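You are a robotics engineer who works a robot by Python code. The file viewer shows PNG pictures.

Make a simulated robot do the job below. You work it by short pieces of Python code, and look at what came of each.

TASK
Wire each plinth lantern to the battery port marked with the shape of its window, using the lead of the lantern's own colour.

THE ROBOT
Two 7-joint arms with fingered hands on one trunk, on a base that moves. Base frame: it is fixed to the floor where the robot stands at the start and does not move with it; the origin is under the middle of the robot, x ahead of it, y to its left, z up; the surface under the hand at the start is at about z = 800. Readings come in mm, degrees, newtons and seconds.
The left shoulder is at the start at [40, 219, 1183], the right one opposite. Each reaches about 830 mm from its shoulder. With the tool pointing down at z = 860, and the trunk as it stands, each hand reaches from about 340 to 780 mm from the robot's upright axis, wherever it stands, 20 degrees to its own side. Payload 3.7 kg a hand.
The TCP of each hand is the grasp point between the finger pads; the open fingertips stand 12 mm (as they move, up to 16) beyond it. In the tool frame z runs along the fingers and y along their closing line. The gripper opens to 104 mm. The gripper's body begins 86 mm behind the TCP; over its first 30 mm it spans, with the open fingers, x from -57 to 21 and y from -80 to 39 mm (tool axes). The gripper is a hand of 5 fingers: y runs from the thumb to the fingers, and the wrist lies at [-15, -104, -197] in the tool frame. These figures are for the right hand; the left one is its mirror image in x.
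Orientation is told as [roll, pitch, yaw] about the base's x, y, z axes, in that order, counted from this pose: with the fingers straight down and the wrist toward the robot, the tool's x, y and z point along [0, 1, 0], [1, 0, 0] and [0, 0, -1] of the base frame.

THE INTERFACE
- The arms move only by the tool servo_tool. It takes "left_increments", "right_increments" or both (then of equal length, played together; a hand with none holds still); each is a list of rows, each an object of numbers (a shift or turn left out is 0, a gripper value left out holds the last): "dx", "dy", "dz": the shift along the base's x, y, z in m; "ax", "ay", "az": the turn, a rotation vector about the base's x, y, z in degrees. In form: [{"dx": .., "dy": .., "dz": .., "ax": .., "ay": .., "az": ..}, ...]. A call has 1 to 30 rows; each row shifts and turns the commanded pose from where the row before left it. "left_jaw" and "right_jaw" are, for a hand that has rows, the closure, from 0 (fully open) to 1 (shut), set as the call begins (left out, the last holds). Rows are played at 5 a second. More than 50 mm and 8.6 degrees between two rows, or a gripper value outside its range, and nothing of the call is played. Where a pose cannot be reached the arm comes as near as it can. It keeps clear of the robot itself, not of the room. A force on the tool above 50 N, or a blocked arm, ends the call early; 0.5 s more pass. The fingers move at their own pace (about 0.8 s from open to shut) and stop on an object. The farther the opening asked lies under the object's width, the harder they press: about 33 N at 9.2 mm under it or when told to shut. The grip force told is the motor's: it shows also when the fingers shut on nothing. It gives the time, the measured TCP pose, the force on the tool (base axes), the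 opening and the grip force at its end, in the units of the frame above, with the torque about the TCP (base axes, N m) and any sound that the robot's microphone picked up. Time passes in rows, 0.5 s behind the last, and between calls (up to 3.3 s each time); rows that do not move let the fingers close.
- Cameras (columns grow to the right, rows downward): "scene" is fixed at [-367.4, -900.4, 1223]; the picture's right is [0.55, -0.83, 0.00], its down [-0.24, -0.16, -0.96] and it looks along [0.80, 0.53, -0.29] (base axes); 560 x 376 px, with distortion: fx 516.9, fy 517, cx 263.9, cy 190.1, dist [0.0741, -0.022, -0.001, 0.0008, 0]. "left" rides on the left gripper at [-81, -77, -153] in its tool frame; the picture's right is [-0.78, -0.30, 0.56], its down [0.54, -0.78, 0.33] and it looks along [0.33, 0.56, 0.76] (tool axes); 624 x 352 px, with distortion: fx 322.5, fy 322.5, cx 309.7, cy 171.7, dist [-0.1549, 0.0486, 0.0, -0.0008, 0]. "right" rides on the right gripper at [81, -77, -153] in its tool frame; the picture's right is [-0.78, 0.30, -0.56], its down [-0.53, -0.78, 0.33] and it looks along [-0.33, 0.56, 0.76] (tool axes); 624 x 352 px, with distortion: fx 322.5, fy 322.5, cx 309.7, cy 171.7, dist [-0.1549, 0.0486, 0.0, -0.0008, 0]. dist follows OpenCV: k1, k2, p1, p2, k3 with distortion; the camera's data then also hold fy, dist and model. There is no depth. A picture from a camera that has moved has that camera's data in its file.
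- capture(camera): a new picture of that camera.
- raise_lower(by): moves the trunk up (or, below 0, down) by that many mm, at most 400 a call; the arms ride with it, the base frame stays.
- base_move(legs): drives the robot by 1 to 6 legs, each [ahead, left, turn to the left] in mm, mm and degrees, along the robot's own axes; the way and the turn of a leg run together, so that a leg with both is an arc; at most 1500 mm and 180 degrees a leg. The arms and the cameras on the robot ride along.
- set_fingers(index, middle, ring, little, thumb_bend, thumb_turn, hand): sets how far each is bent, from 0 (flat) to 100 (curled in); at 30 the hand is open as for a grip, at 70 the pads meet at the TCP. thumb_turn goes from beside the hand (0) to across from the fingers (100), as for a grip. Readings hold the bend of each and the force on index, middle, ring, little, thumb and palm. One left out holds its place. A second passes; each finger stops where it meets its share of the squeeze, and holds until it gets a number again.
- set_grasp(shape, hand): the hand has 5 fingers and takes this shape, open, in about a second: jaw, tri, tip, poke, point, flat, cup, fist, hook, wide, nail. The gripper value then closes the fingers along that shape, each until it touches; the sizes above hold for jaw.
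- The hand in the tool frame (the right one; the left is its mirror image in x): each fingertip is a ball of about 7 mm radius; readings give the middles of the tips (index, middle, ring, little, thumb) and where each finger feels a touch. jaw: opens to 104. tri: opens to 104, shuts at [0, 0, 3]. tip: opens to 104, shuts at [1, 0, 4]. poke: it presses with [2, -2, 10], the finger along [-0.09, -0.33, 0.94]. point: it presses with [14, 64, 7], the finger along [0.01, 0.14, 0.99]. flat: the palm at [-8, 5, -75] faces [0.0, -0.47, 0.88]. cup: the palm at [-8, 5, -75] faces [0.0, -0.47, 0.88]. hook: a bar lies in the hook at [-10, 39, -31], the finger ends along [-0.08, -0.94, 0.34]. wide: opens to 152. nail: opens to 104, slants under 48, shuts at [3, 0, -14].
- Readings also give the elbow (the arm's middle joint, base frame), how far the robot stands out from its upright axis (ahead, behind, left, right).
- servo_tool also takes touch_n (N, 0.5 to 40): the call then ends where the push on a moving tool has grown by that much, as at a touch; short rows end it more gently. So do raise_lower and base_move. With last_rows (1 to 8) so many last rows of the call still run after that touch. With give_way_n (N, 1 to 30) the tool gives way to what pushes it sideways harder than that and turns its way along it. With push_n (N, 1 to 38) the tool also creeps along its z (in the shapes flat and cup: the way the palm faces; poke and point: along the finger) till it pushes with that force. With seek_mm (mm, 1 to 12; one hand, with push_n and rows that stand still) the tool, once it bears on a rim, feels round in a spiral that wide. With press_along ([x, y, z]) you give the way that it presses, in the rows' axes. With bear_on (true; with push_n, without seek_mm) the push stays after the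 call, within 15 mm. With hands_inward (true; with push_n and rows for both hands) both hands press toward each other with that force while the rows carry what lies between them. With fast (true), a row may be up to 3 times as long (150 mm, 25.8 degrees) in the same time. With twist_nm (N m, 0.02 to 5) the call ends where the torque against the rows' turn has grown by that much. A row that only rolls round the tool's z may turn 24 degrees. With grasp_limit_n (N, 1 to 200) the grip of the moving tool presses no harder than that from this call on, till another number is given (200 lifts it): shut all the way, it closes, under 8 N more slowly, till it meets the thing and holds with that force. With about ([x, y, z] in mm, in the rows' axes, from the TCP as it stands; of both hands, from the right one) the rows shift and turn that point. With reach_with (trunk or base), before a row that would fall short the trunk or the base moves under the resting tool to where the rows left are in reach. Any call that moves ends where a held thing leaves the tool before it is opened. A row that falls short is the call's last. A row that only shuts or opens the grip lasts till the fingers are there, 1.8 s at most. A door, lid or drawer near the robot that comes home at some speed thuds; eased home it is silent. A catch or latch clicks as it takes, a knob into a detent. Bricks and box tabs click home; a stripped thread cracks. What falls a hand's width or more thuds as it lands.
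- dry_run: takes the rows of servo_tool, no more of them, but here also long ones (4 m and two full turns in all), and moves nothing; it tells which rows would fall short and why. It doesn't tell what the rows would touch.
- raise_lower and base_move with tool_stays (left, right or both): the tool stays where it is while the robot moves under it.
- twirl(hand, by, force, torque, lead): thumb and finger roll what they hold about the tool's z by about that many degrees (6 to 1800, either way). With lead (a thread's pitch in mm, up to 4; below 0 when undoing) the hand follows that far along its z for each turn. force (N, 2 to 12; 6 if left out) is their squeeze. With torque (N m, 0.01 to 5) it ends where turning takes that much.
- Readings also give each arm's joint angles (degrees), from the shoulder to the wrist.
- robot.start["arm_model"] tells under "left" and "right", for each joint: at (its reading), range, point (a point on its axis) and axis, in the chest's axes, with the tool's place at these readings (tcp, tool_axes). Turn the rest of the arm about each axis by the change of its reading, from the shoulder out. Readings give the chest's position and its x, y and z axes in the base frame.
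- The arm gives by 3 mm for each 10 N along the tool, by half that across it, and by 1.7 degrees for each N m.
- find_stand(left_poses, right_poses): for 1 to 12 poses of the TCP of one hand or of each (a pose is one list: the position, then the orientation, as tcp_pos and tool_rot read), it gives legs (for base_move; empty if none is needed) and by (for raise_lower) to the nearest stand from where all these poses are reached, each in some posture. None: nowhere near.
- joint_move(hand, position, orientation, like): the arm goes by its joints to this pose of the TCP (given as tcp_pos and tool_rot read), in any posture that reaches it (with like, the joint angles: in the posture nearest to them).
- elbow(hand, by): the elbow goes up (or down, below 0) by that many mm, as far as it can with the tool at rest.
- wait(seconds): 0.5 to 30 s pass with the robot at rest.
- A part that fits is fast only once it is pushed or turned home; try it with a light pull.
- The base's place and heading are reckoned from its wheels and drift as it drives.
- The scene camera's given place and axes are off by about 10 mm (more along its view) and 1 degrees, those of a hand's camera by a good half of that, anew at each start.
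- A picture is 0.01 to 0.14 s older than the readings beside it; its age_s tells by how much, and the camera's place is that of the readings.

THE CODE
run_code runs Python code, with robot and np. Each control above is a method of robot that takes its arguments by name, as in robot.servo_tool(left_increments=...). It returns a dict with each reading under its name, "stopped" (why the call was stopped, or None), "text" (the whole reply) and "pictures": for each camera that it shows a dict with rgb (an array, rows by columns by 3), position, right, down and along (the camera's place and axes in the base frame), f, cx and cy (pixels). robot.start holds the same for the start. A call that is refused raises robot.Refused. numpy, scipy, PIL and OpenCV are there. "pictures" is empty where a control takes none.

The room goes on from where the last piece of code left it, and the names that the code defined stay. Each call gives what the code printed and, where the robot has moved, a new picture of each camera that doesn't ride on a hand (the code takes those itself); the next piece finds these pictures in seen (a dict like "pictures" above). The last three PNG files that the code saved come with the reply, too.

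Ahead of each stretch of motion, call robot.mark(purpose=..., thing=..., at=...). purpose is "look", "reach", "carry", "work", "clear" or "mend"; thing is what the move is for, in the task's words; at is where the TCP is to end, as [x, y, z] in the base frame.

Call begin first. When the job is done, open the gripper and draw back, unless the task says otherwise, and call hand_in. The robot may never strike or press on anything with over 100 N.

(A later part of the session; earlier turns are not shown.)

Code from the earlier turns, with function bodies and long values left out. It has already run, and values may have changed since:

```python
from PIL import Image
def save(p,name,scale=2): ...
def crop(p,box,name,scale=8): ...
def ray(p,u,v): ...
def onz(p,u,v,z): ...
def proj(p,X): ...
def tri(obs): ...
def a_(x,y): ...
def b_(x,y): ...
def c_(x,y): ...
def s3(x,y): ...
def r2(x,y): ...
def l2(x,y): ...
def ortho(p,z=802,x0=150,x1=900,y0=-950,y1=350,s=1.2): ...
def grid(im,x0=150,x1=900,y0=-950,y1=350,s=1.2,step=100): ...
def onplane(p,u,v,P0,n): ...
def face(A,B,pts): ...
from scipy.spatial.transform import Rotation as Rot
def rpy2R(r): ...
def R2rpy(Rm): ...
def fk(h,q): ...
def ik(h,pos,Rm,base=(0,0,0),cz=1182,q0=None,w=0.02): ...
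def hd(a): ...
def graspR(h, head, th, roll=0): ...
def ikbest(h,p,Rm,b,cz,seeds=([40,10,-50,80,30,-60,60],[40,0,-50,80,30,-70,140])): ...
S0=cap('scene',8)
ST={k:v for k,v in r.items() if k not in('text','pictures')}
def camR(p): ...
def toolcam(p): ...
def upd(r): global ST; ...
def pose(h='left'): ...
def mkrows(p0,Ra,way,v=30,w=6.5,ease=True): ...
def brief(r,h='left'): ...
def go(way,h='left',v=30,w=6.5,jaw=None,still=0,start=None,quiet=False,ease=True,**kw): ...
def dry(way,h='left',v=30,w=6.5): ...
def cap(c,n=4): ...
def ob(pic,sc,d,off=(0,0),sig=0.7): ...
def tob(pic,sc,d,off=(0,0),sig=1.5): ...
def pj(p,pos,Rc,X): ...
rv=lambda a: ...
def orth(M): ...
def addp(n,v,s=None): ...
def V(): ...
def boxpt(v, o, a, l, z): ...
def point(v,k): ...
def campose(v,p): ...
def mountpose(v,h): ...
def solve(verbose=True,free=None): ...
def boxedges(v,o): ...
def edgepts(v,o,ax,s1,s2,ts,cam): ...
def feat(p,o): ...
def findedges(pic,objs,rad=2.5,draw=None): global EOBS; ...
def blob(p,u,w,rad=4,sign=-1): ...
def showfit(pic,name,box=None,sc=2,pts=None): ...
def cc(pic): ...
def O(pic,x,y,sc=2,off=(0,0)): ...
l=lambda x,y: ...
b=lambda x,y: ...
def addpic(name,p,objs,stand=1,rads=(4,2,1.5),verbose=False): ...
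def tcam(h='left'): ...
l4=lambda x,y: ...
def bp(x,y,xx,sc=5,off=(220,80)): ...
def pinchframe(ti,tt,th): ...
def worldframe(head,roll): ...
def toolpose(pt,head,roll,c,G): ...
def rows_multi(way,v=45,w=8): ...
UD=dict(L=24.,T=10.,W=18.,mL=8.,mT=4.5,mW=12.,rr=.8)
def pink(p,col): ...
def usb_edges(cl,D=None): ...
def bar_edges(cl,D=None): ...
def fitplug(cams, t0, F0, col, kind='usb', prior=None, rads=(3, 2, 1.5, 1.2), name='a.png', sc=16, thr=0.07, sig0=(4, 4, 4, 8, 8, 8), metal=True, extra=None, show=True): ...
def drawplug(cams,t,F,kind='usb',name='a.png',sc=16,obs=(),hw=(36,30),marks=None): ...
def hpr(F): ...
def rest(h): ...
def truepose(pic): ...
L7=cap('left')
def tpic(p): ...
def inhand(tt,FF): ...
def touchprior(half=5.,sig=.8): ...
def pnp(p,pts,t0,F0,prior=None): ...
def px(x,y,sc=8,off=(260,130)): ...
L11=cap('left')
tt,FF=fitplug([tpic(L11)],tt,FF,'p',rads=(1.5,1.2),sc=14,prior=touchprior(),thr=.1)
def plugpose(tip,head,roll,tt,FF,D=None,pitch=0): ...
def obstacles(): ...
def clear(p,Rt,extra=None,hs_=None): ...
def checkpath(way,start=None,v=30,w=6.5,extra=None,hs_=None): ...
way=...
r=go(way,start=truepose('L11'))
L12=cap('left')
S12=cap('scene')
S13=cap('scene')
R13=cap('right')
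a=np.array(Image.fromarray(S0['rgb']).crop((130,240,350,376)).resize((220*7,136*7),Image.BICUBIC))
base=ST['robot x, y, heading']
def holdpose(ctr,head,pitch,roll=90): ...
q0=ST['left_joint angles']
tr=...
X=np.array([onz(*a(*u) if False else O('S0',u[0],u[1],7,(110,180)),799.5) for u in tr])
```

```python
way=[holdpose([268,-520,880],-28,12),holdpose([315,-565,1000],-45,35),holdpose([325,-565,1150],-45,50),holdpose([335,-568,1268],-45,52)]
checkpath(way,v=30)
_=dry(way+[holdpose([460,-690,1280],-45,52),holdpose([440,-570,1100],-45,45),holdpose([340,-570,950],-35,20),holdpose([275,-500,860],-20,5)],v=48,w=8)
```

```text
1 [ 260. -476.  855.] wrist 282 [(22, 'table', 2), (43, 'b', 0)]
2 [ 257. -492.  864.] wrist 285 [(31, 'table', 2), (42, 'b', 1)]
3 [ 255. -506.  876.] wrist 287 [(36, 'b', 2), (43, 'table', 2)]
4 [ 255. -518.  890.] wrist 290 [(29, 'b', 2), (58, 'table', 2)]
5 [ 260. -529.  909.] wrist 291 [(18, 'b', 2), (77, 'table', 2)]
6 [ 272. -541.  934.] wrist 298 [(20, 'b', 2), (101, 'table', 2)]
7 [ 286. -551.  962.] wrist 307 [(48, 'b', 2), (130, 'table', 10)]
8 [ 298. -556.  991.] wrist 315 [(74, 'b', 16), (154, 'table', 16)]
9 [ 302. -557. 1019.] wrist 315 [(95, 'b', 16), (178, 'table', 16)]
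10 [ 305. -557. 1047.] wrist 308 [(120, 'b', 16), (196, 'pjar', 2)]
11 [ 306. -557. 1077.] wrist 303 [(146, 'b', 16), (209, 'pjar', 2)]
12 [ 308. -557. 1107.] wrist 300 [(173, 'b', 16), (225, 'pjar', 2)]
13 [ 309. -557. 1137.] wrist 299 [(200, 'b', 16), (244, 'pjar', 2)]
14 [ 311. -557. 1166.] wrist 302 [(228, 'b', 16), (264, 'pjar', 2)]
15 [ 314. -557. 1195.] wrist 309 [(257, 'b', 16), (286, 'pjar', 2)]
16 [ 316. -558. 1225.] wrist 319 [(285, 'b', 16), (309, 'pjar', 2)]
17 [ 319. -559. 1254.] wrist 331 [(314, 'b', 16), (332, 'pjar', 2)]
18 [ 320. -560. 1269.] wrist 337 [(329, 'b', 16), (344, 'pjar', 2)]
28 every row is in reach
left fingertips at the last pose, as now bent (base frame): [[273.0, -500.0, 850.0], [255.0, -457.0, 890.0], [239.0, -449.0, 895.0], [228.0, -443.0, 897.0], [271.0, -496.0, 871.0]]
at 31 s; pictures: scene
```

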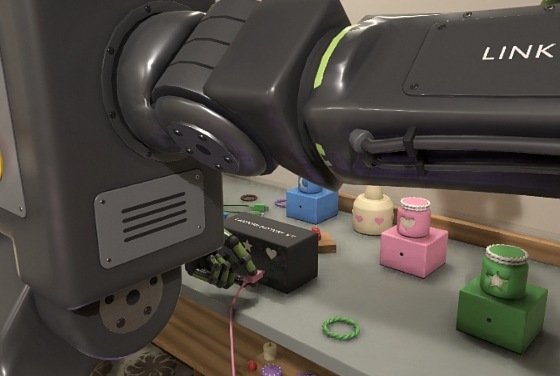

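```python
addpic('L12',L12,'bg');ob('L12',2,{'gring':(756,542)},sig=.5);solve(2)
tp=truepose('L12');print(tp[0]-pose()[0],R2rpy(tp[1]),ST['left_tool_rot'])
tt12,FF12=fitplug([tpic(L12)],tt,FF,'p',rads=(2,1.5,1.2),prior=touchprior(),thr=.1,show=False);inhand(tt12,FF12)
t,F=fitplug([cc('L12'),cc(S12)],tp[0]+tp[1]@tt12,tp[1]@FF12,'p',rads=(1.5,1.2),thr=.1);inhand(tp[1].T@(t-tp[0]),tp[1].T@F)
showfit('L12','b.png',(300,0,624,352),4)
robot.mark(purpose='mend',thing='pink lead, back onto the table',at=way[-1][0].tolist())
r=go(way,v=26)
S14=cap('scene',1);R14=cap('right',1);save(R14,'right.png')
```

```text
L12 [-1.03  1.18 -0.26 -0.   -0.09  0.16] 72
c_scene [-0.94  0.93  2.6  -0.45  0.8   1.06] +- [2.11 1.05 1.34 0.04 0.11 0.06]
c_left [-0.67  8.51 -1.72 -0.17  0.09 -0.43] +- [0.39 0.34 0.81 0.07 0.08 0.1 ]
c_right [ 1.02  0.21 -0.9   0.09  0.19 -0.03] +- [1.03 0.93 1.56 0.18 0.18 0.15]
drift0 [ 5.06  0.59 -0.3 ] +- [1.47 1.98 0.18]
zt [796.76] +- [0.76]
b [ 326.32 -416.62   -8.36] +- [0.57 0.47 0.13]
bdim [179.85  89.92  85.03] +- [0.24 0.19 0.19]
u [ 638.2  -353.28   -9.69] +- [0.8  0.63 0.16]
p [ 496.06 -638.38  -10.04] +- [0.9  0.62 0.17]
g [ 342.37 -811.04  -10.94] +- [1.06 0.78 0.18]
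ldim [89.74 90.35 64.82] +- [0.15 0.18 0.18]
hh [35.01 34.49 54.91 64.22] +- [0.23 0.18 0.22 0.82]
brown [ 712.56 -154.47] +- [1.26 0.95]
purple [ 724.5  -260.94] +- [1.32 0.96]
teal [590.14 149.54] +- [1.96 1.51]
orange [491.91  89.72] +- [4.21 4.72]
pring [ 529.34 -318.23] +- [0.84 0.67]
gring [ 260.79 -626.99] +- [0.9  0.96]
yellow [ 525.65 -798.49] +- [2.02 1.48]
kA [ 565.86 -457.35  814.3 ] +- [1.25 0.98 1.72]
kB [ 513.05 -502.56  813.51] +- [1.11 0.98 1.67]
n_L0 [ 0.08 -0.11  0.04 -0.05 -0.04 -0.04] +- [0.67 0.68 0.68 0.13 0.13 0.14]
n_R0 [-0.05  0.11  0.33  0.06 -0.11  0.06] +- [0.67 0.68 0.66 0.13 0.12 0.13]
n_L1 [ 0.28 -0.49 -0.35 -0.12 -0.1  -0.24] +- [0.59 0.63 0.49 0.09 0.09 0.07]
n_R1 [ 0.2  -0.48  0.05 -0.13  0.05 -0.08] +- [0.65 0.65 0.64 0.12 0.12 0.13]
n_L2 [ 0.09 -0.3  -1.25  0.09  0.01 -0.21] +- [0.39 0.38 0.41 0.07 0.06 0.06]
rr [3.65 3.78] +- [0.43 0.29]
n_L3 [ 1.11 -0.87  0.09  0.03 -0.01 -0.12] +- [0.39 0.38 0.41 0.07 0.06 0.06]
n_L4 [-0.36  0.35  0.08  0.08  0.04  0.18] +- [0.37 0.41 0.43 0.1  0.07 0.07]
n_L5 [-0.59  0.4   0.11  0.07  0.02  0.19] +- [0.38 0.43 0.44 0.11 0.07 0.07]
n_L6 [ 0.06 -0.21  0.04 -0.04  0.06  0.02] +- [0.53 0.51 0.61 0.12 0.08 0.07]
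n_L7 [ 0.31  0.52  0.02  0.05 -0.04  0.11] +- [0.64 0.55 0.61 0.12 0.13 0.12]
n_L9 [-0.52  0.36  0.46 -0.02  0.02  0.02] +- [0.38 0.41 0.46 0.11 0.07 0.06]
n_L11 [-0.57  0.41  0.47 -0.02  0.02  0.03] +- [0.38 0.41 0.46 0.11 0.07 0.06]
n_L12 [-0.07  0.31 -0.08  0.02 -0.09  0.07] +- [0.62 0.52 0.45 0.08 0.12 0.09]
  out R1 gring [-1.7 -0.1]
tips [[-2.0, -0.1], [0.0, 0.1], [-0.4, 0.0], [-0.1, 1.9], [0.9, 1.6], [1.5, 4.1], [-0.9, 0.3], [-0.3, -0.2], [-0.5, 0.3], [0.7, 1.3], [-0.0, -1.4]]
cost 172.25057080907337 1540
[ 2.1  0.3 -1.9] [ 0.  70.2 99.7] [0.2, 70.3, 99.7]
fit [-0.1  0.7 -0.4 -6.3 -0.8 -1.3] sd [0.12 0.5  0.42 0.71 0.68 0.97] n 82 cost 31.3
centre [-10.3  13.4   3.7] axis [-0.955 -0.128  0.266] n [0.005 0.894 0.448]
tips in plug frame [array([-3.4,  9.8,  0.7]), array([ -3.9, -13.4,   0.6])]
touch in plug frame [array([-4.5,  4.2,  3.2]), array([-2.8, -7.1,  2. ])]
fit [-0.  -0.3  0.4 -2.2  0.3 -1.5] sd [0.08 0.18 0.14 0.63 0.57 0.86] n 107 cost 40.7
centre [-10.4  13.2   3.3] axis [-0.954 -0.154  0.259] n [-0.009  0.873  0.487]
tips in plug frame [array([-3.7, 10. ,  0.7]), array([ -3.5, -13.2,  -0.3])]
touch in plug frame [array([-4.6,  4.2,  2.9]), array([-2.7, -6.9,  1.3])]
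t 36.1 stopped: None
   tcp_pos [321.0, -559.4, 1268.1]
   tool_rot [-90.9, 41.8, -18.7]
   wrist_force [-0.5, -0.7, 0.0]
   moment [0.02, 0.02, -0.01]
   opening 5.7
   grasp_force 8.1
   finger forces [8.4, 0.1, 0.0, 0.0, 8.1, 0.0]
   fingertips [[-7.2, 22.9, 6.6], [9.1, -4.2, -48.0], [24.4, -7.4, -55.6], [35.6, -8.4, -62.4], [-6.8, 2.1, -3.8]]
   joint angles [62.0, 13.6, -18.3, 121.4, 74.0, -91.9, 134.1]
   elbow [298.6, -230.1, 1053.6]
   left_touch [[-6.9, 18.4, 2.0], None, None, None, [-6.3, 7.7, -1.9]]
   left joints allow a turn about the tool's z of [80.0, -100.0]
   rows 20 err [ 0.7  0.3 -0.5] [ 0.1 -0.   0.2]
at 36 s; pictures: scene, a.png, b.png, right.png
```

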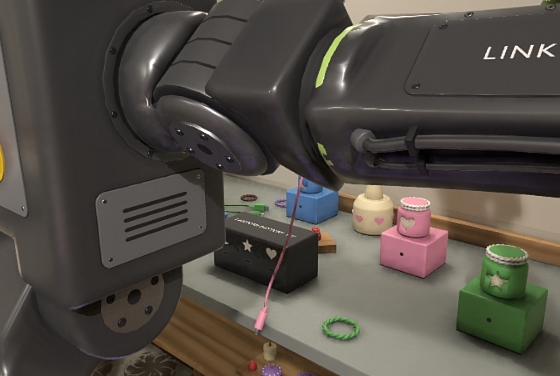

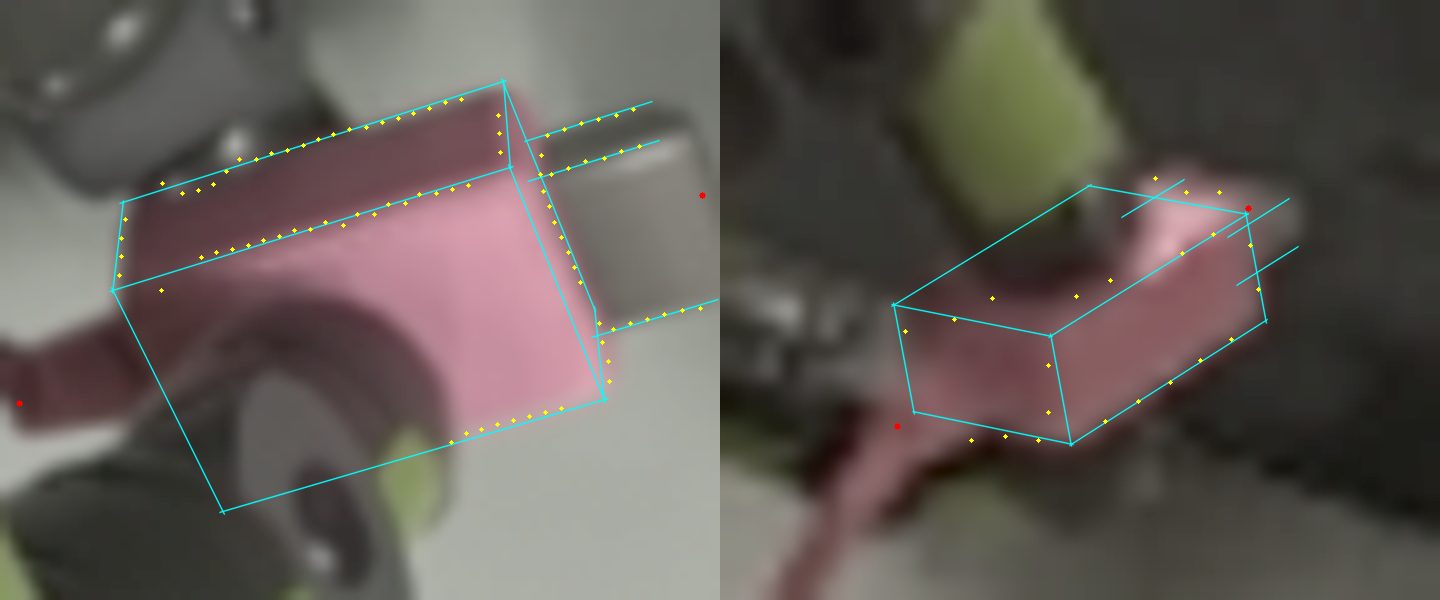

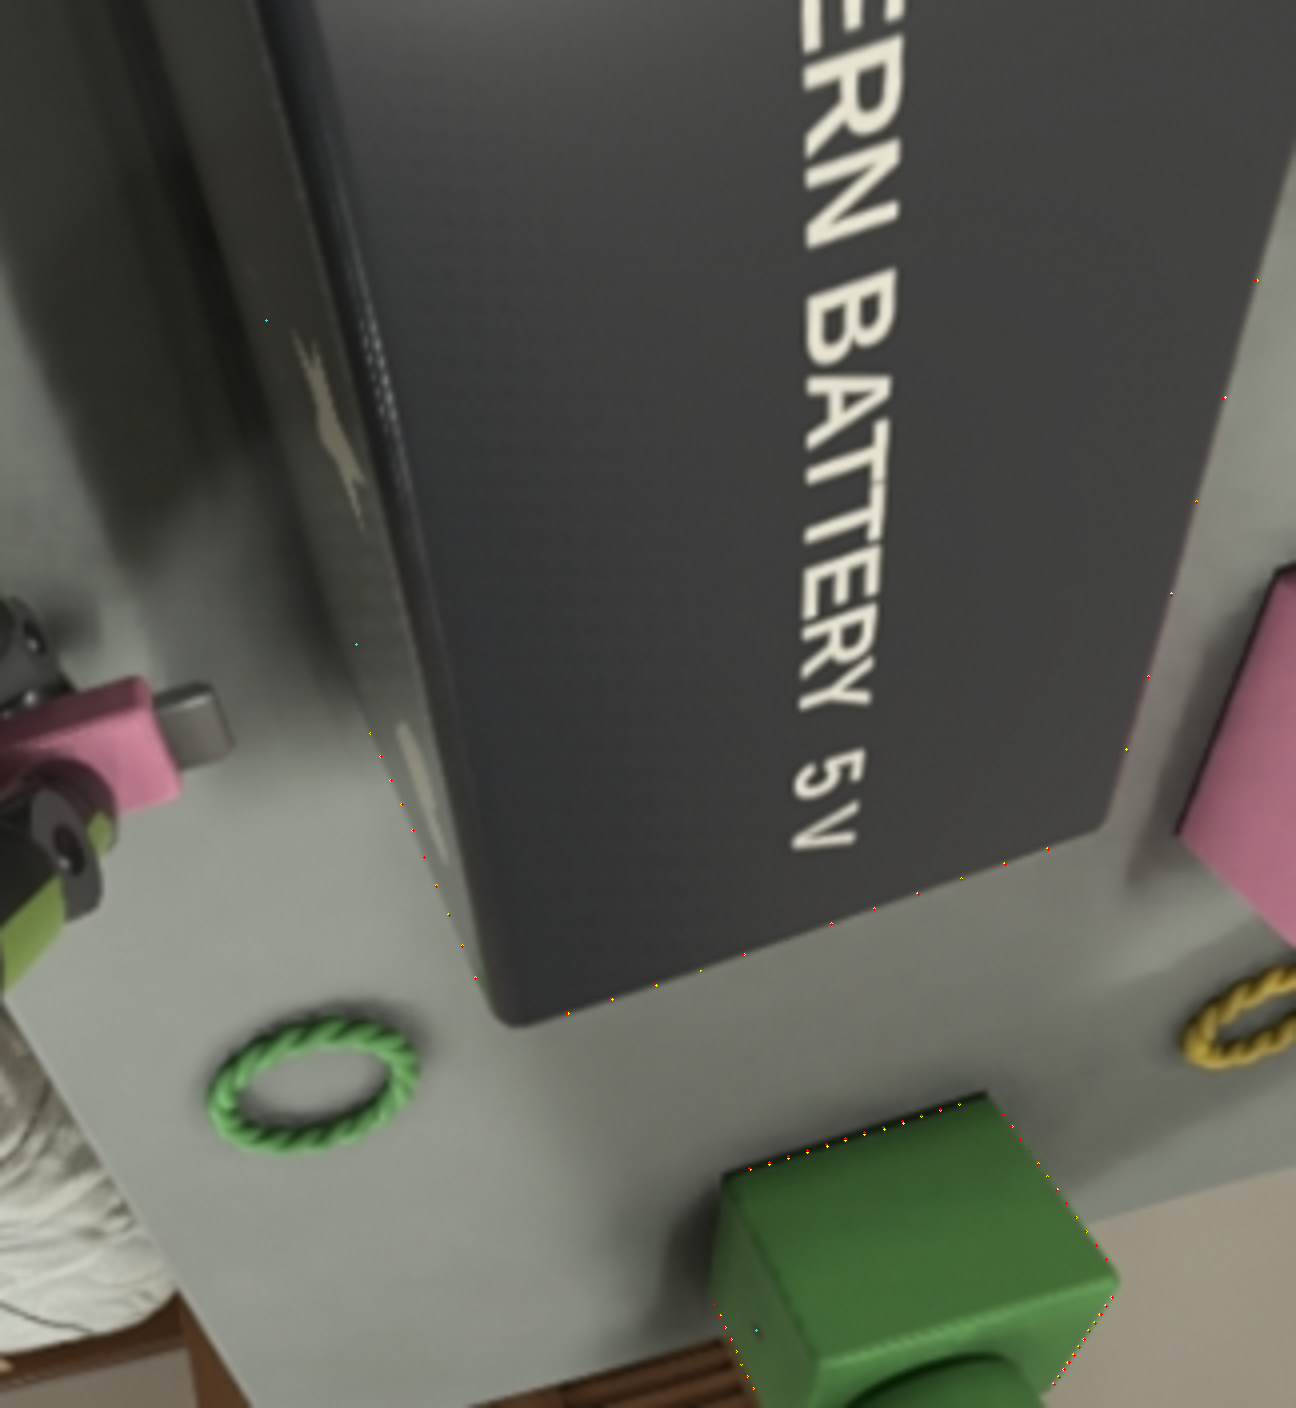

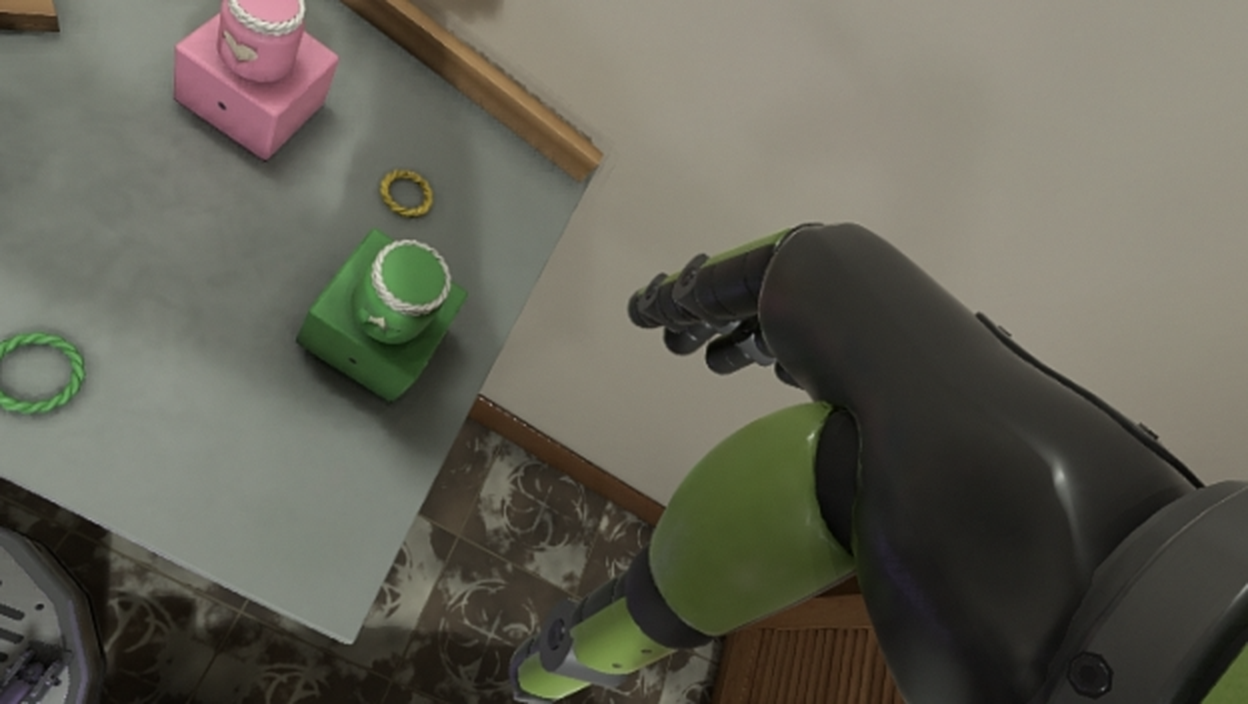

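```python
way=[holdpose([370,-572,1276],-45,52),holdpose([420,-610,1277],-45,52),holdpose([455,-690,1277],-45,52)]
robot.mark(purpose='mend',thing='pink lead, back onto the table',at=way[-1][0].tolist())
r=go(way,v=14)
S15=cap('scene',1);R15=cap('right',1);save(R15,'right.png')
```

```text
t 39.9 stopped: None
   tcp_pos [439.9, -683.0, 1278.5]
   tool_rot [-90.9, 41.8, -18.7]
   wrist_force [-0.2, 0.3, -0.2]
   moment [-0.02, 0.01, 0.02]
   opening 5.6
   grasp_force 8.8
   finger forces [8.4, 0.0, 0.0, 0.1, 8.2, 0.0]
   fingertips [[-7.2, 22.9, 6.6], [9.1, -4.2, -48.0], [24.4, -7.4, -55.6], [35.6, -8.4, -62.4], [-6.8, 2.1, -3.8]]
   joint angles [79.5, 9.2, -42.2, 82.9, 77.6, -66.3, 118.7]
   elbow [323.9, -265.4, 1138.9]
   left_touch [[-6.9, 19.2, 2.5], None, None, None, [-7.5, 7.4, -1.8]]
   left joints allow a turn about the tool's z of [60.0, -70.0]
   rows 15 err [-0.4 -1.3  0.9] [ 0.1 -0.   0.2]
at 40 s; pictures: scene, right.png
```

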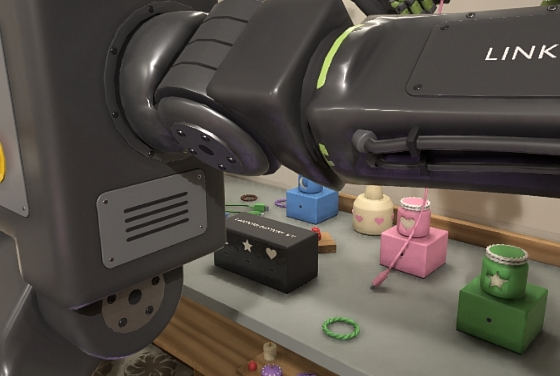

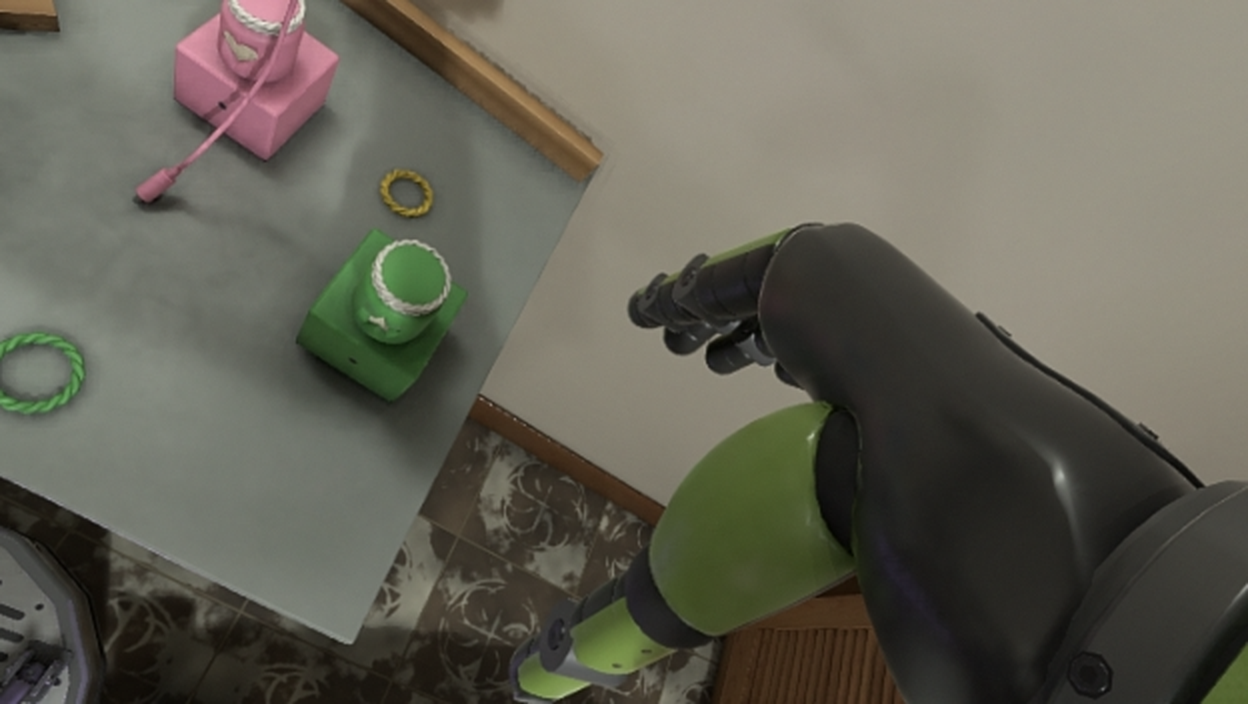

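```python
R15['stand']=1;R15['name']='R1'
crop(S15,(360,260,400,300),'a.png',20);crop(R15,(55,75,105,115),'b.png',20)
tipb=onz(cc(R15),137/2-.5,201/2-.5,799);print(tipb,tri([(cc(R15),137/2-.5,201/2-.5),(cc(S15),372,288.5)]),tri([(cc(R15),182/2-.5,166/2-.5),(cc(S15),389,270)]))
p_,Rt=pose();ctr=p_+Rt@tt;print(ctr,ctr+Rt@FF[:,0]*-23,np.linalg.norm(ctr-tipb))
```

```text
[ 402.5 -620.9  799. ] (array([ 402.7, -620.8,  798.6]), [0.0, 0.0]) (array([ 430.7, -639.7,  826.1]), [0.6, 0.6])
[ 454.7 -691.2 1277.8] [ 444.6 -681.2 1259.7] 486.7870582216292
at 40 s; pictures: a.png, b.png
```

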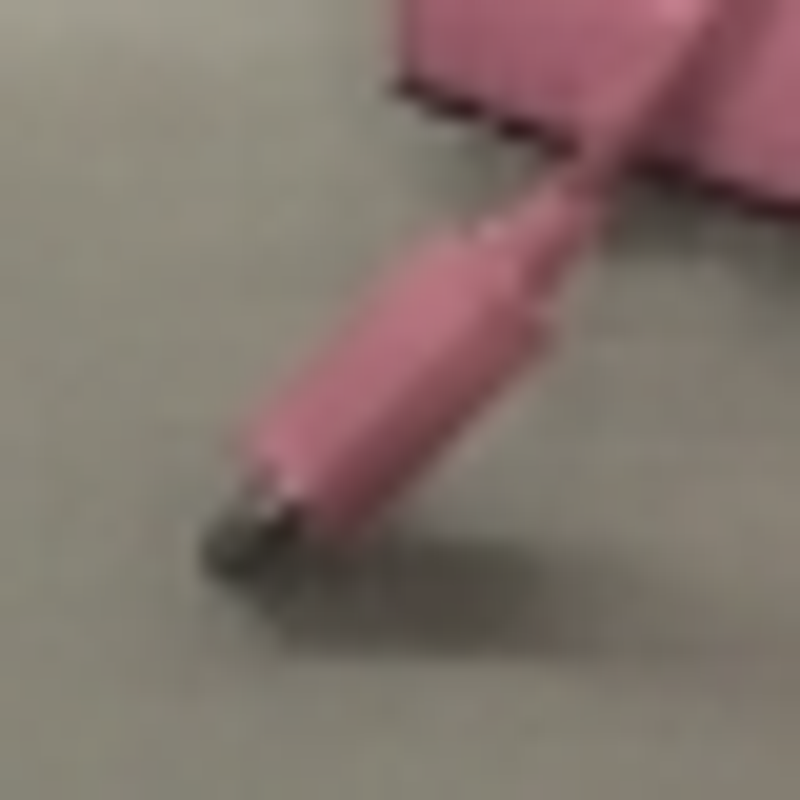

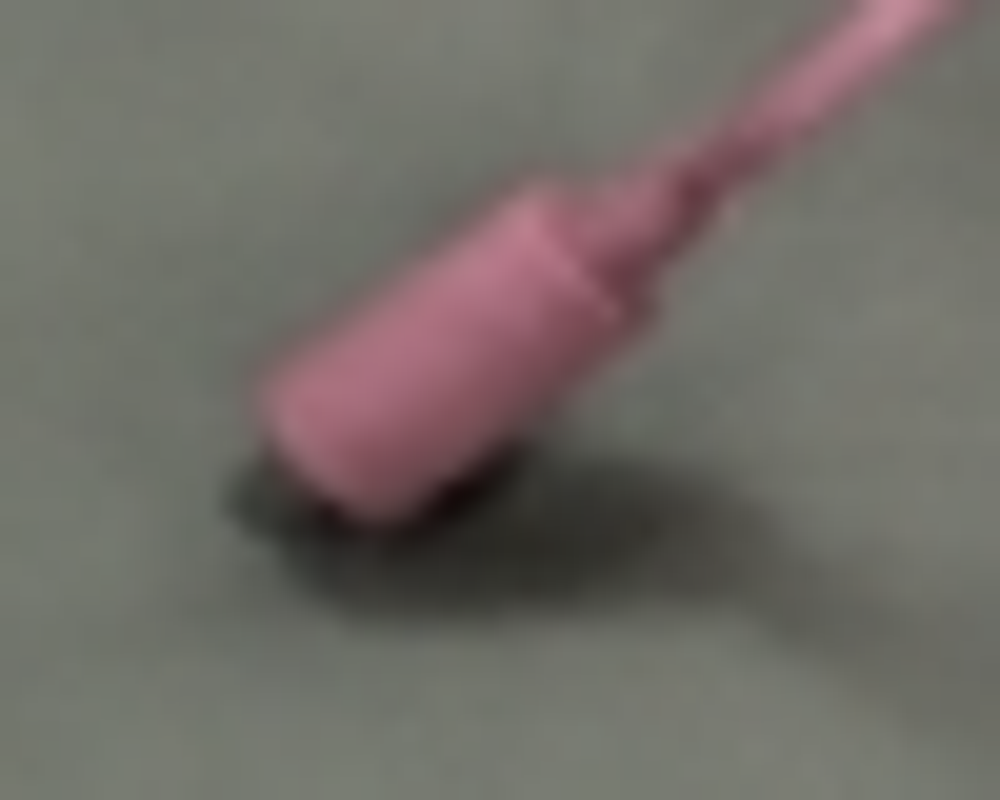

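```python
FF=FF@rv([-6,0,0])
def tailpose(tail,head,pitch): 
    Fw=rv(-pitch*hd(head+90))@worldframe(head,90);return holdpose(np.array(tail)+Fw[:,0]*23,head,pitch)
way=[tailpose([432,-672,1275],-45,52),tailpose([422,-625,1270],-45,52),tailpose([408,-575,1240],-45,52),tailpose([395,-548,1180],-45,50)]
checkpath(way,v=14)
r=go(way,v=12,quiet=True);print(r['stopped'],pose()[0])
S16=cap('scene',1);R16=cap('right',1);save(R16,'right.png')
```

```text
1 [ 435. -681. 1285.] wrist 481 [(299, 'pjar', 16), (329, 'neck', 18)]
2 [ 427. -676. 1293.] wrist 469 [(313, 'pjar', 16), (344, 'neck', 18)]
3 [ 424. -667. 1293.] wrist 461 [(314, 'pjar', 16), (346, 'neck', 18)]
4 [ 421. -654. 1292.] wrist 452 [(315, 'pjar', 16), (345, 'neck', 18)]
5 [ 419. -639. 1290.] wrist 444 [(317, 'pjar', 16), (344, 'neck', 18)]
6 [ 416. -626. 1288.] wrist 436 [(318, 'pjar', 16), (343, 'neck', 16)]
7 [ 413. -614. 1284.] wrist 427 [(317, 'pjar', 12), (342, 'neck', 15)]
8 [ 410. -602. 1278.] wrist 418 [(315, 'pjar', 12), (338, 'neck', 15)]
9 [ 407. -591. 1270.] wrist 408 [(311, 'pjar', 12), (334, 'b', 16)]
10 [ 404. -581. 1262.] wrist 400 [(307, 'pjar', 10), (326, 'b', 16)]
11 [ 401. -574. 1253.] wrist 393 [(301, 'pjar', 10), (317, 'b', 16)]
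12 [ 398. -567. 1243.] wrist 386 [(295, 'pjar', 10), (308, 'b', 16)]
13 [ 396. -561. 1232.] wrist 379 [(288, 'pjar', 10), (297, 'b', 16)]
14 [ 393. -556. 1219.] wrist 373 [(279, 'pjar', 2), (285, 'b', 16)]
15 [ 391. -553. 1206.] wrist 367 [(268, 'pjar', 2), (272, 'b', 16)]
16 [ 390. -551. 1198.] wrist 364 [(262, 'pjar', 2), (265, 'b', 16)]
None [ 390.3 -549.5 1198.4]
at 44 s; pictures: scene, right.png
```

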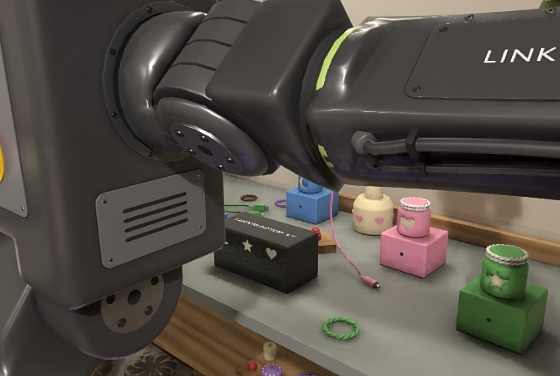

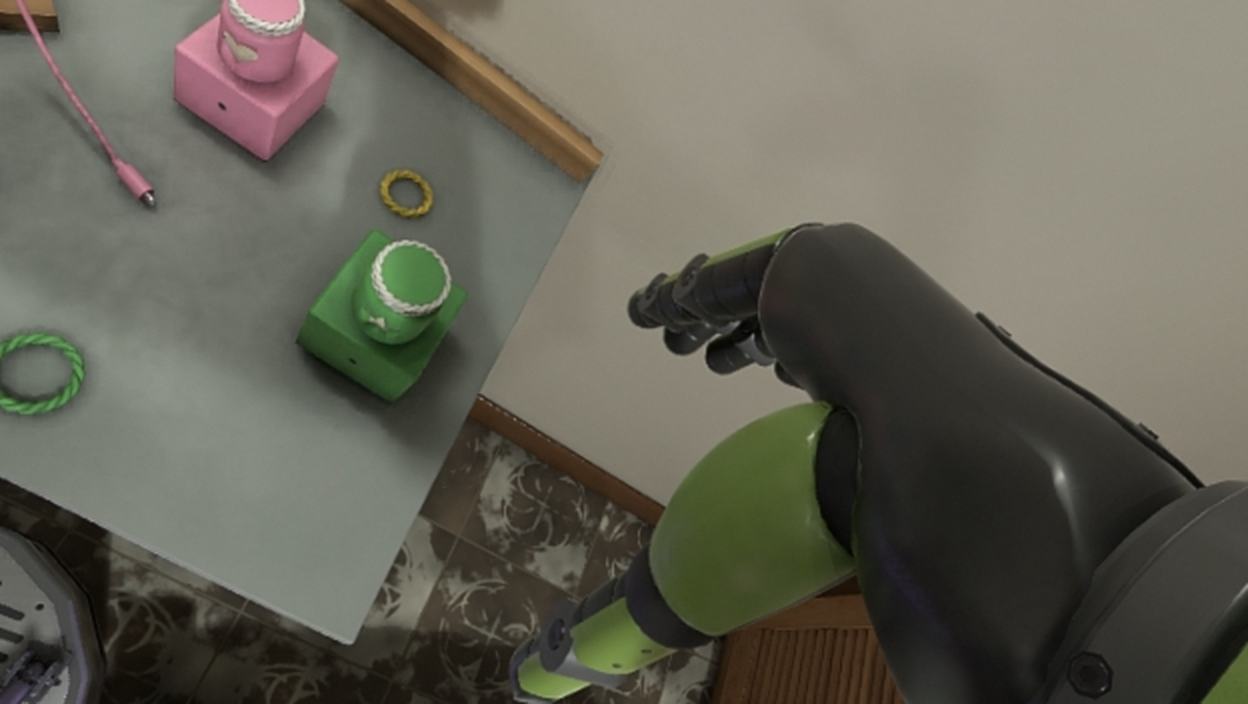

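```python
OB=obstacles();hB=V()['b'][2];hp=point(V(),'heartP');print(hp)
way=[tailpose([365,-565,1135],-45,48),tailpose([352,-625,1070],-45,42),tailpose([345,-670,1010],-42,34),tailpose([320,-625,945],-38,22),tailpose([285,-555,890],-28,10),tailpose([258,-495,858],-16,3),plugpose(hp-15*hd(hB)+[0,0,4],hB,90,tt,FF)]
checkpath(way,v=22,extra=[np.r_[tt+FF[:,0]*16,7]])
rr_=dry(way,v=22)
```

```text
[ 318.3 -471.   831.8]
1 [ 383. -552. 1190.] wrist 357 [(257, 'b', 16), (258, 'pjar', 2)]
2 [ 370. -559. 1173.] wrist 345 [(240, 'b', 16), (245, 'pjar', 2)]
3 [ 361. -567. 1156.] wrist 338 [(225, 'b', 16), (233, 'pjar', 2)]
4 [ 357. -578. 1140.] wrist 338 [(210, 'b', 16), (219, 'pjar', 2)]
5 [ 354. -593. 1125.] wrist 341 [(197, 'b', 16), (204, 'pjar', 2)]
6 [ 352. -609. 1110.] wrist 347 [(183, 'b', 16), (191, 'pjar', 2)]
7 [ 350. -625. 1094.] wrist 355 [(171, 'b', 16), (179, 'pjar', 2)]
8 [ 348. -640. 1078.] wrist 363 [(160, 'b', 16), (167, 'pjar', 2)]
9 [ 347. -657. 1061.] wrist 373 [(151, 'b', 16), (154, 'gjar', 0)]
10 [ 346. -672. 1044.] wrist 384 [(132, 'gjar', 0), (143, 'b', 16)]
11 [ 344. -677. 1027.] wrist 389 [(117, 'gjar', 0), (133, 'b', 18)]
12 [ 340. -672. 1009.] wrist 388 [(112, 'gjar', 0), (118, 'b', 18)]
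13 [ 334. -660.  991.] wrist 383 [(100, 'b', 16), (115, 'gjar', 25)]
14 [ 327. -645.  974.] wrist 375 [(82, 'b', 16), (123, 'gjar', 25)]
15 [ 321. -631.  958.] wrist 368 [(66, 'b', 16), (131, 'table', 1)]
16 [ 314. -617.  944.] wrist 359 [(53, 'b', 15), (117, 'table', 1)]
17 [ 307. -601.  931.] wrist 350 [(40, 'b', 15), (103, 'table', 1)]
18 [ 300. -585.  918.] wrist 340 [(29, 'b', 14), (90, 'table', 1)]
19 [ 293. -568.  907.] wrist 331 [(10, 'b', 2), (78, 'table', 1)]
20 [ 285. -551.  896.] wrist 319 [(0, 'b', 2), (68, 'table', 1)]
21 [ 276. -533.  887.] wrist 305 [(14, 'b', 2), (58, 'table', 1)]
22 [ 270. -515.  877.] wrist 294 [(13, 'b', 25), (49, 'table', 1)]
23 [ 269. -497.  867.] wrist 289 [(12, 'b', 25), (38, 'table', 1)]
24 [ 270. -479.  855.] wrist 286 [(14, 'b', 25), (26, 'table', 1)]
25 [ 272. -470.  848.] wrist 287 [(13, 'b', 25), (20, 'table', 1)]
25 every row is in reach
left fingertips at the last pose, as now bent (base frame): [[278.0, -466.0, 826.0], [255.0, -433.0, 872.0], [238.0, -429.0, 879.0], [227.0, -426.0, 882.0], [278.0, -465.0, 848.0]]
at 45 s; pictures: scene
```

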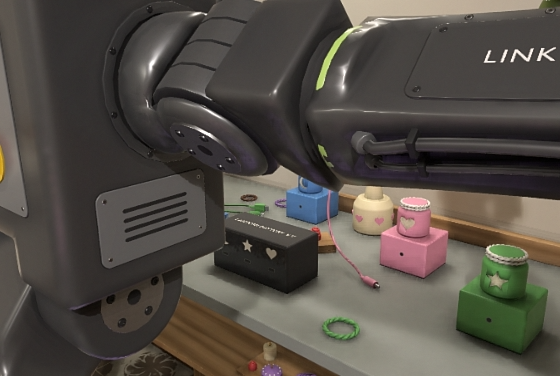

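```python
way=[tailpose([365,-565,1135],-45,48),tailpose([352,-625,1070],-45,42),tailpose([345,-670,1010],-42,34),tailpose([312,-628,948],-38,22),tailpose([262,-565,900],-28,10),tailpose([246,-500,862],-16,3),plugpose(hp-15*hd(hB)+[0,0,4],hB,90,tt,FF)]
import io,contextlib
def minclear(way,start=None,extra=None,hs_=None):
    p,Rt=start or pose();rows,_=mkrows(p,Rt,way,10,3);p=np.array(p,float);best={};wr=[]
    sh=np.array(ST['chest position'])+np.array(ST['chest axes']).T@[38,221,0]
    for i,r_ in enumerate(rows):
        p=p+np.array([r_['dx'],r_['dy'],r_['dz']])*1000;Rt=rv([r_['ax'],r_['ay'],r_['az']])@Rt;wr.append(np.linalg.norm(p+Rt@[15,-104,-197]-sh))
        for d,nm,k in clear(p,Rt,extra,hs_):
            if d<best.get(nm,(60,))[0]:best[nm]=(round(d,1),k,round(i/len(rows),2))
    print('clearance',best,'wrist',round(min(wr)),round(max(wr)));return min([b_[0] for b_ in best.values()]+[60])
m=minclear(way,extra=[np.r_[tt+FF[:,0]*16,7]])
if m>10:
    robot.mark(purpose='carry',thing='pink lead, flat plug',at=way[-1][0].tolist())
    r=go(way,v=22)
    L17=cap('left');S17=cap('scene');R17=cap('right',1);save(L17,'left.png');crop(S17,(205,215,405,345),'b.png',7)
```

```text
clearance {'b': (np.float64(13.5), 25, 0.98), 'table': (np.float64(19.7), 1, 0.98)} wrist 280 389
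t 50.2 stopped: None
   tcp_pos [271.1, -471.3, 847.9]
   tool_rot [-3.5, 64.2, 96.4]
   wrist_force [0.0, -0.3, 0.1]
   moment [0.01, 0.0, -0.04]
   opening 5.6
   grasp_force 8.4
   finger forces [8.4, 0.0, 0.0, 0.1, 8.3, 0.1]
   fingertips [[-7.2, 22.9, 6.6], [9.1, -4.2, -48.0], [24.4, -7.4, -55.6], [35.6, -8.4, -62.4], [-7.6, 4.0, -3.6]]
   joint angles [8.1, 29.5, -33.7, 132.2, 40.9, -91.4, 161.5]
   elbow [87.7, -113.9, 906.3]
   left_touch [[-7.4, 18.7, 2.0], None, None, None, [-7.0, 8.5, -2.3]]
   left joints allow a turn about the tool's z of [110.0, -30.0]
   rows 25 err [-0.9 -1.2 -0.5] [-0.2 -0.1 -0. ]
at 50 s; pictures: scene, left.png, b.png
```

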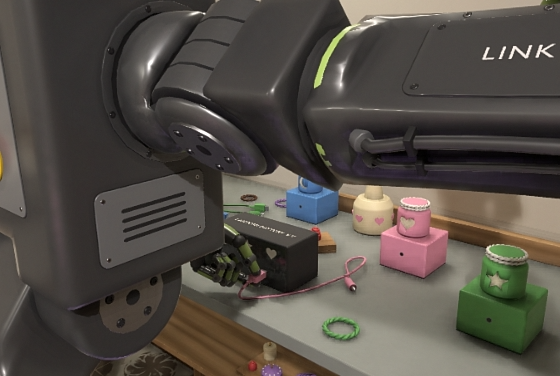

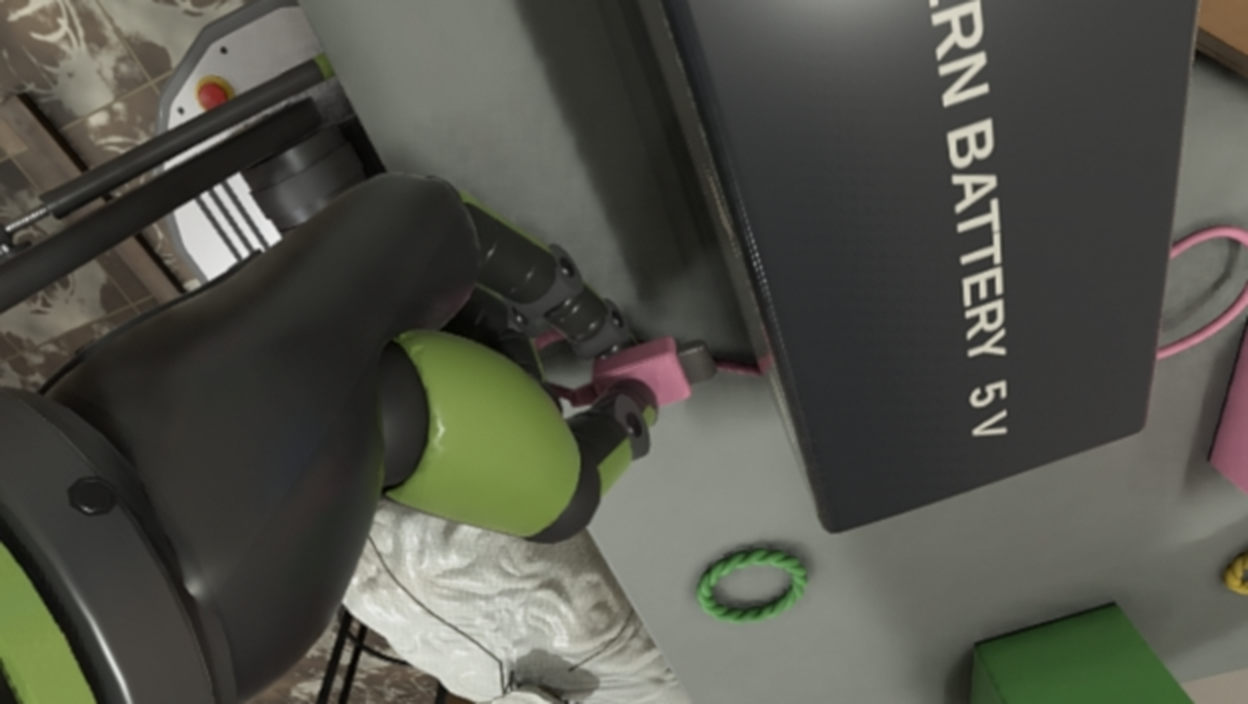

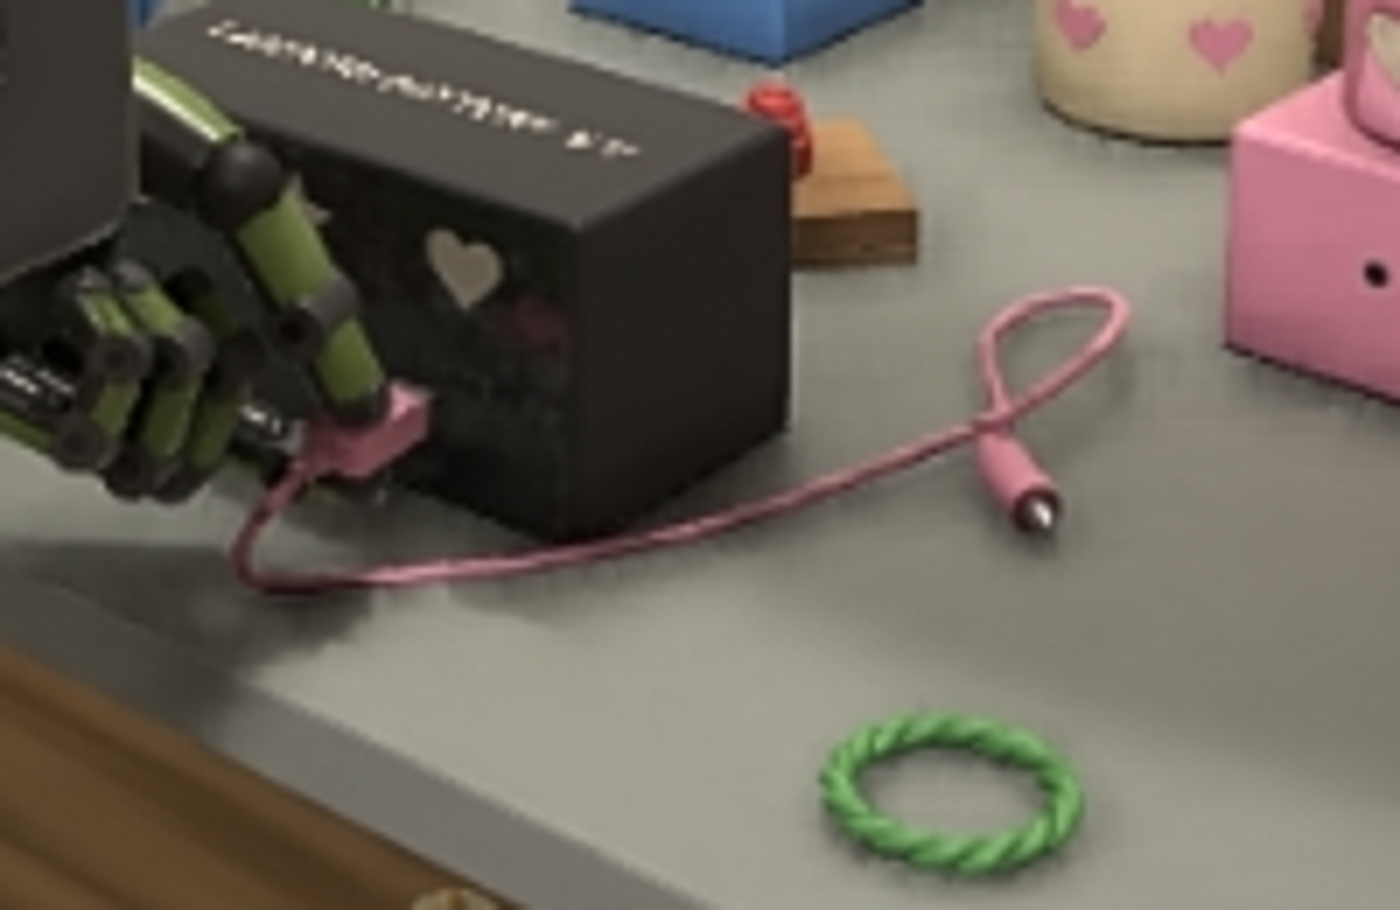

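```python
addpic('L17',L17,'bg');solve(False)
S17=cap('scene',8)
tp=truepose('L17');print(tp[0]-pose()[0],R2rpy(tp[1]),ST['left_tool_rot'])
ta,Fa=fitplug([tpic(L17)],tt,FF,'p',rads=(2,1.5,1.2),prior=touchprior(),thr=.1,show=False);inhand(ta,Fa)
t,F=fitplug([cc('L17'),cc(S17)],tp[0]+tp[1]@ta,tp[1]@Fa,'p',rads=(1.5,1.2),thr=.1);inhand(tp[1].T@(t-tp[0]),tp[1].T@F)
def report(t,F,port,head,D=None,roll=90):
    D=D or UD;W_=worldframe(head,0);tip=t+F[:,0]*(D['L']/2+D['mL']);e=Rot.from_matrix(W_.T@F@(W_.T@worldframe(head,roll)).T).as_rotvec()
    print('tip rel port (in,left,up)',np.array2string(W_.T@(tip-port),precision=2),'turn about (in,left,up)',np.degrees(e))
hB=V()['b'][2];hp=point(V(),'heartP');report(t,F,hp,hB);report(tp[0]+tp[1]@ta,tp[1]@Fa,hp,hB)
ims=[np.array(Image.fromarray(p['rgb']).crop((285,160,365,215)).resize((80*9,55*9),Image.BICUBIC)) for p in(L11,L12,L17,L7)]
Image.fromarray((255*(np.vstack([np.hstack(ims[:2]),np.hstack(ims[2:])])/255.)**.7).astype(np.uint8)).save('b.png')
a_im=np.array(Image.fromarray(S17['rgb']).crop((238,255,288,292)).resize((50*28,37*28),Image.BICUBIC));Image.fromarray((255*np.clip(a_im/200.,0,1)**0.6).astype(np.uint8)).save('c.png')
```

```text
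L17 [-0.92  0.16  1.5   0.17 -0.12  0.05] 40
[ 0.6  2.5 -1.2] [-3.8 64.1 96.1] [-3.5, 64.2, 96.4]
fit [ 0.2  0.7  0.2 -2.3  1.4  0.7] sd [0.14 0.55 0.37 0.63 0.75 1.19] n 80 cost 27.2
centre [-10.7  13.5   3.4] axis [-0.943 -0.113  0.313] n [0.05  0.883 0.468]
tips in plug frame [array([-3.4,  9.9,  0.5]), array([ -4.1, -11.5,   0.4])]
touch in plug frame [array([-4.2,  4.1,  2.5]), array([-4.7, -6.9,  1.2])]
fit [-0.2  1.2 -0.7 -0.6 -0.5 -1.4] sd [0.09 0.19 0.13 0.6  0.61 0.94] n 105 cost 35.2
centre [-10.3  14.2   4.5] axis [-0.947 -0.13   0.294] n [0.03  0.875 0.483]
tips in plug frame [array([-3.4,  8.7,  1.3]), array([ -3.6, -12.8,   1.1])]
touch in plug frame [array([-4. ,  2.8,  3.2]), array([-4.4, -8.2,  1.9])]
tip rel port (in,left,up) [-15.51   0.32   1.17] turn about (in,left,up) [-2.9 -0.9 -0.9]
tip rel port (in,left,up) [-15.31   0.85   1.82] turn about (in,left,up) [-2.4  0.5 -1.4]
at 50 s; pictures: a.png, b.png, c.png
```

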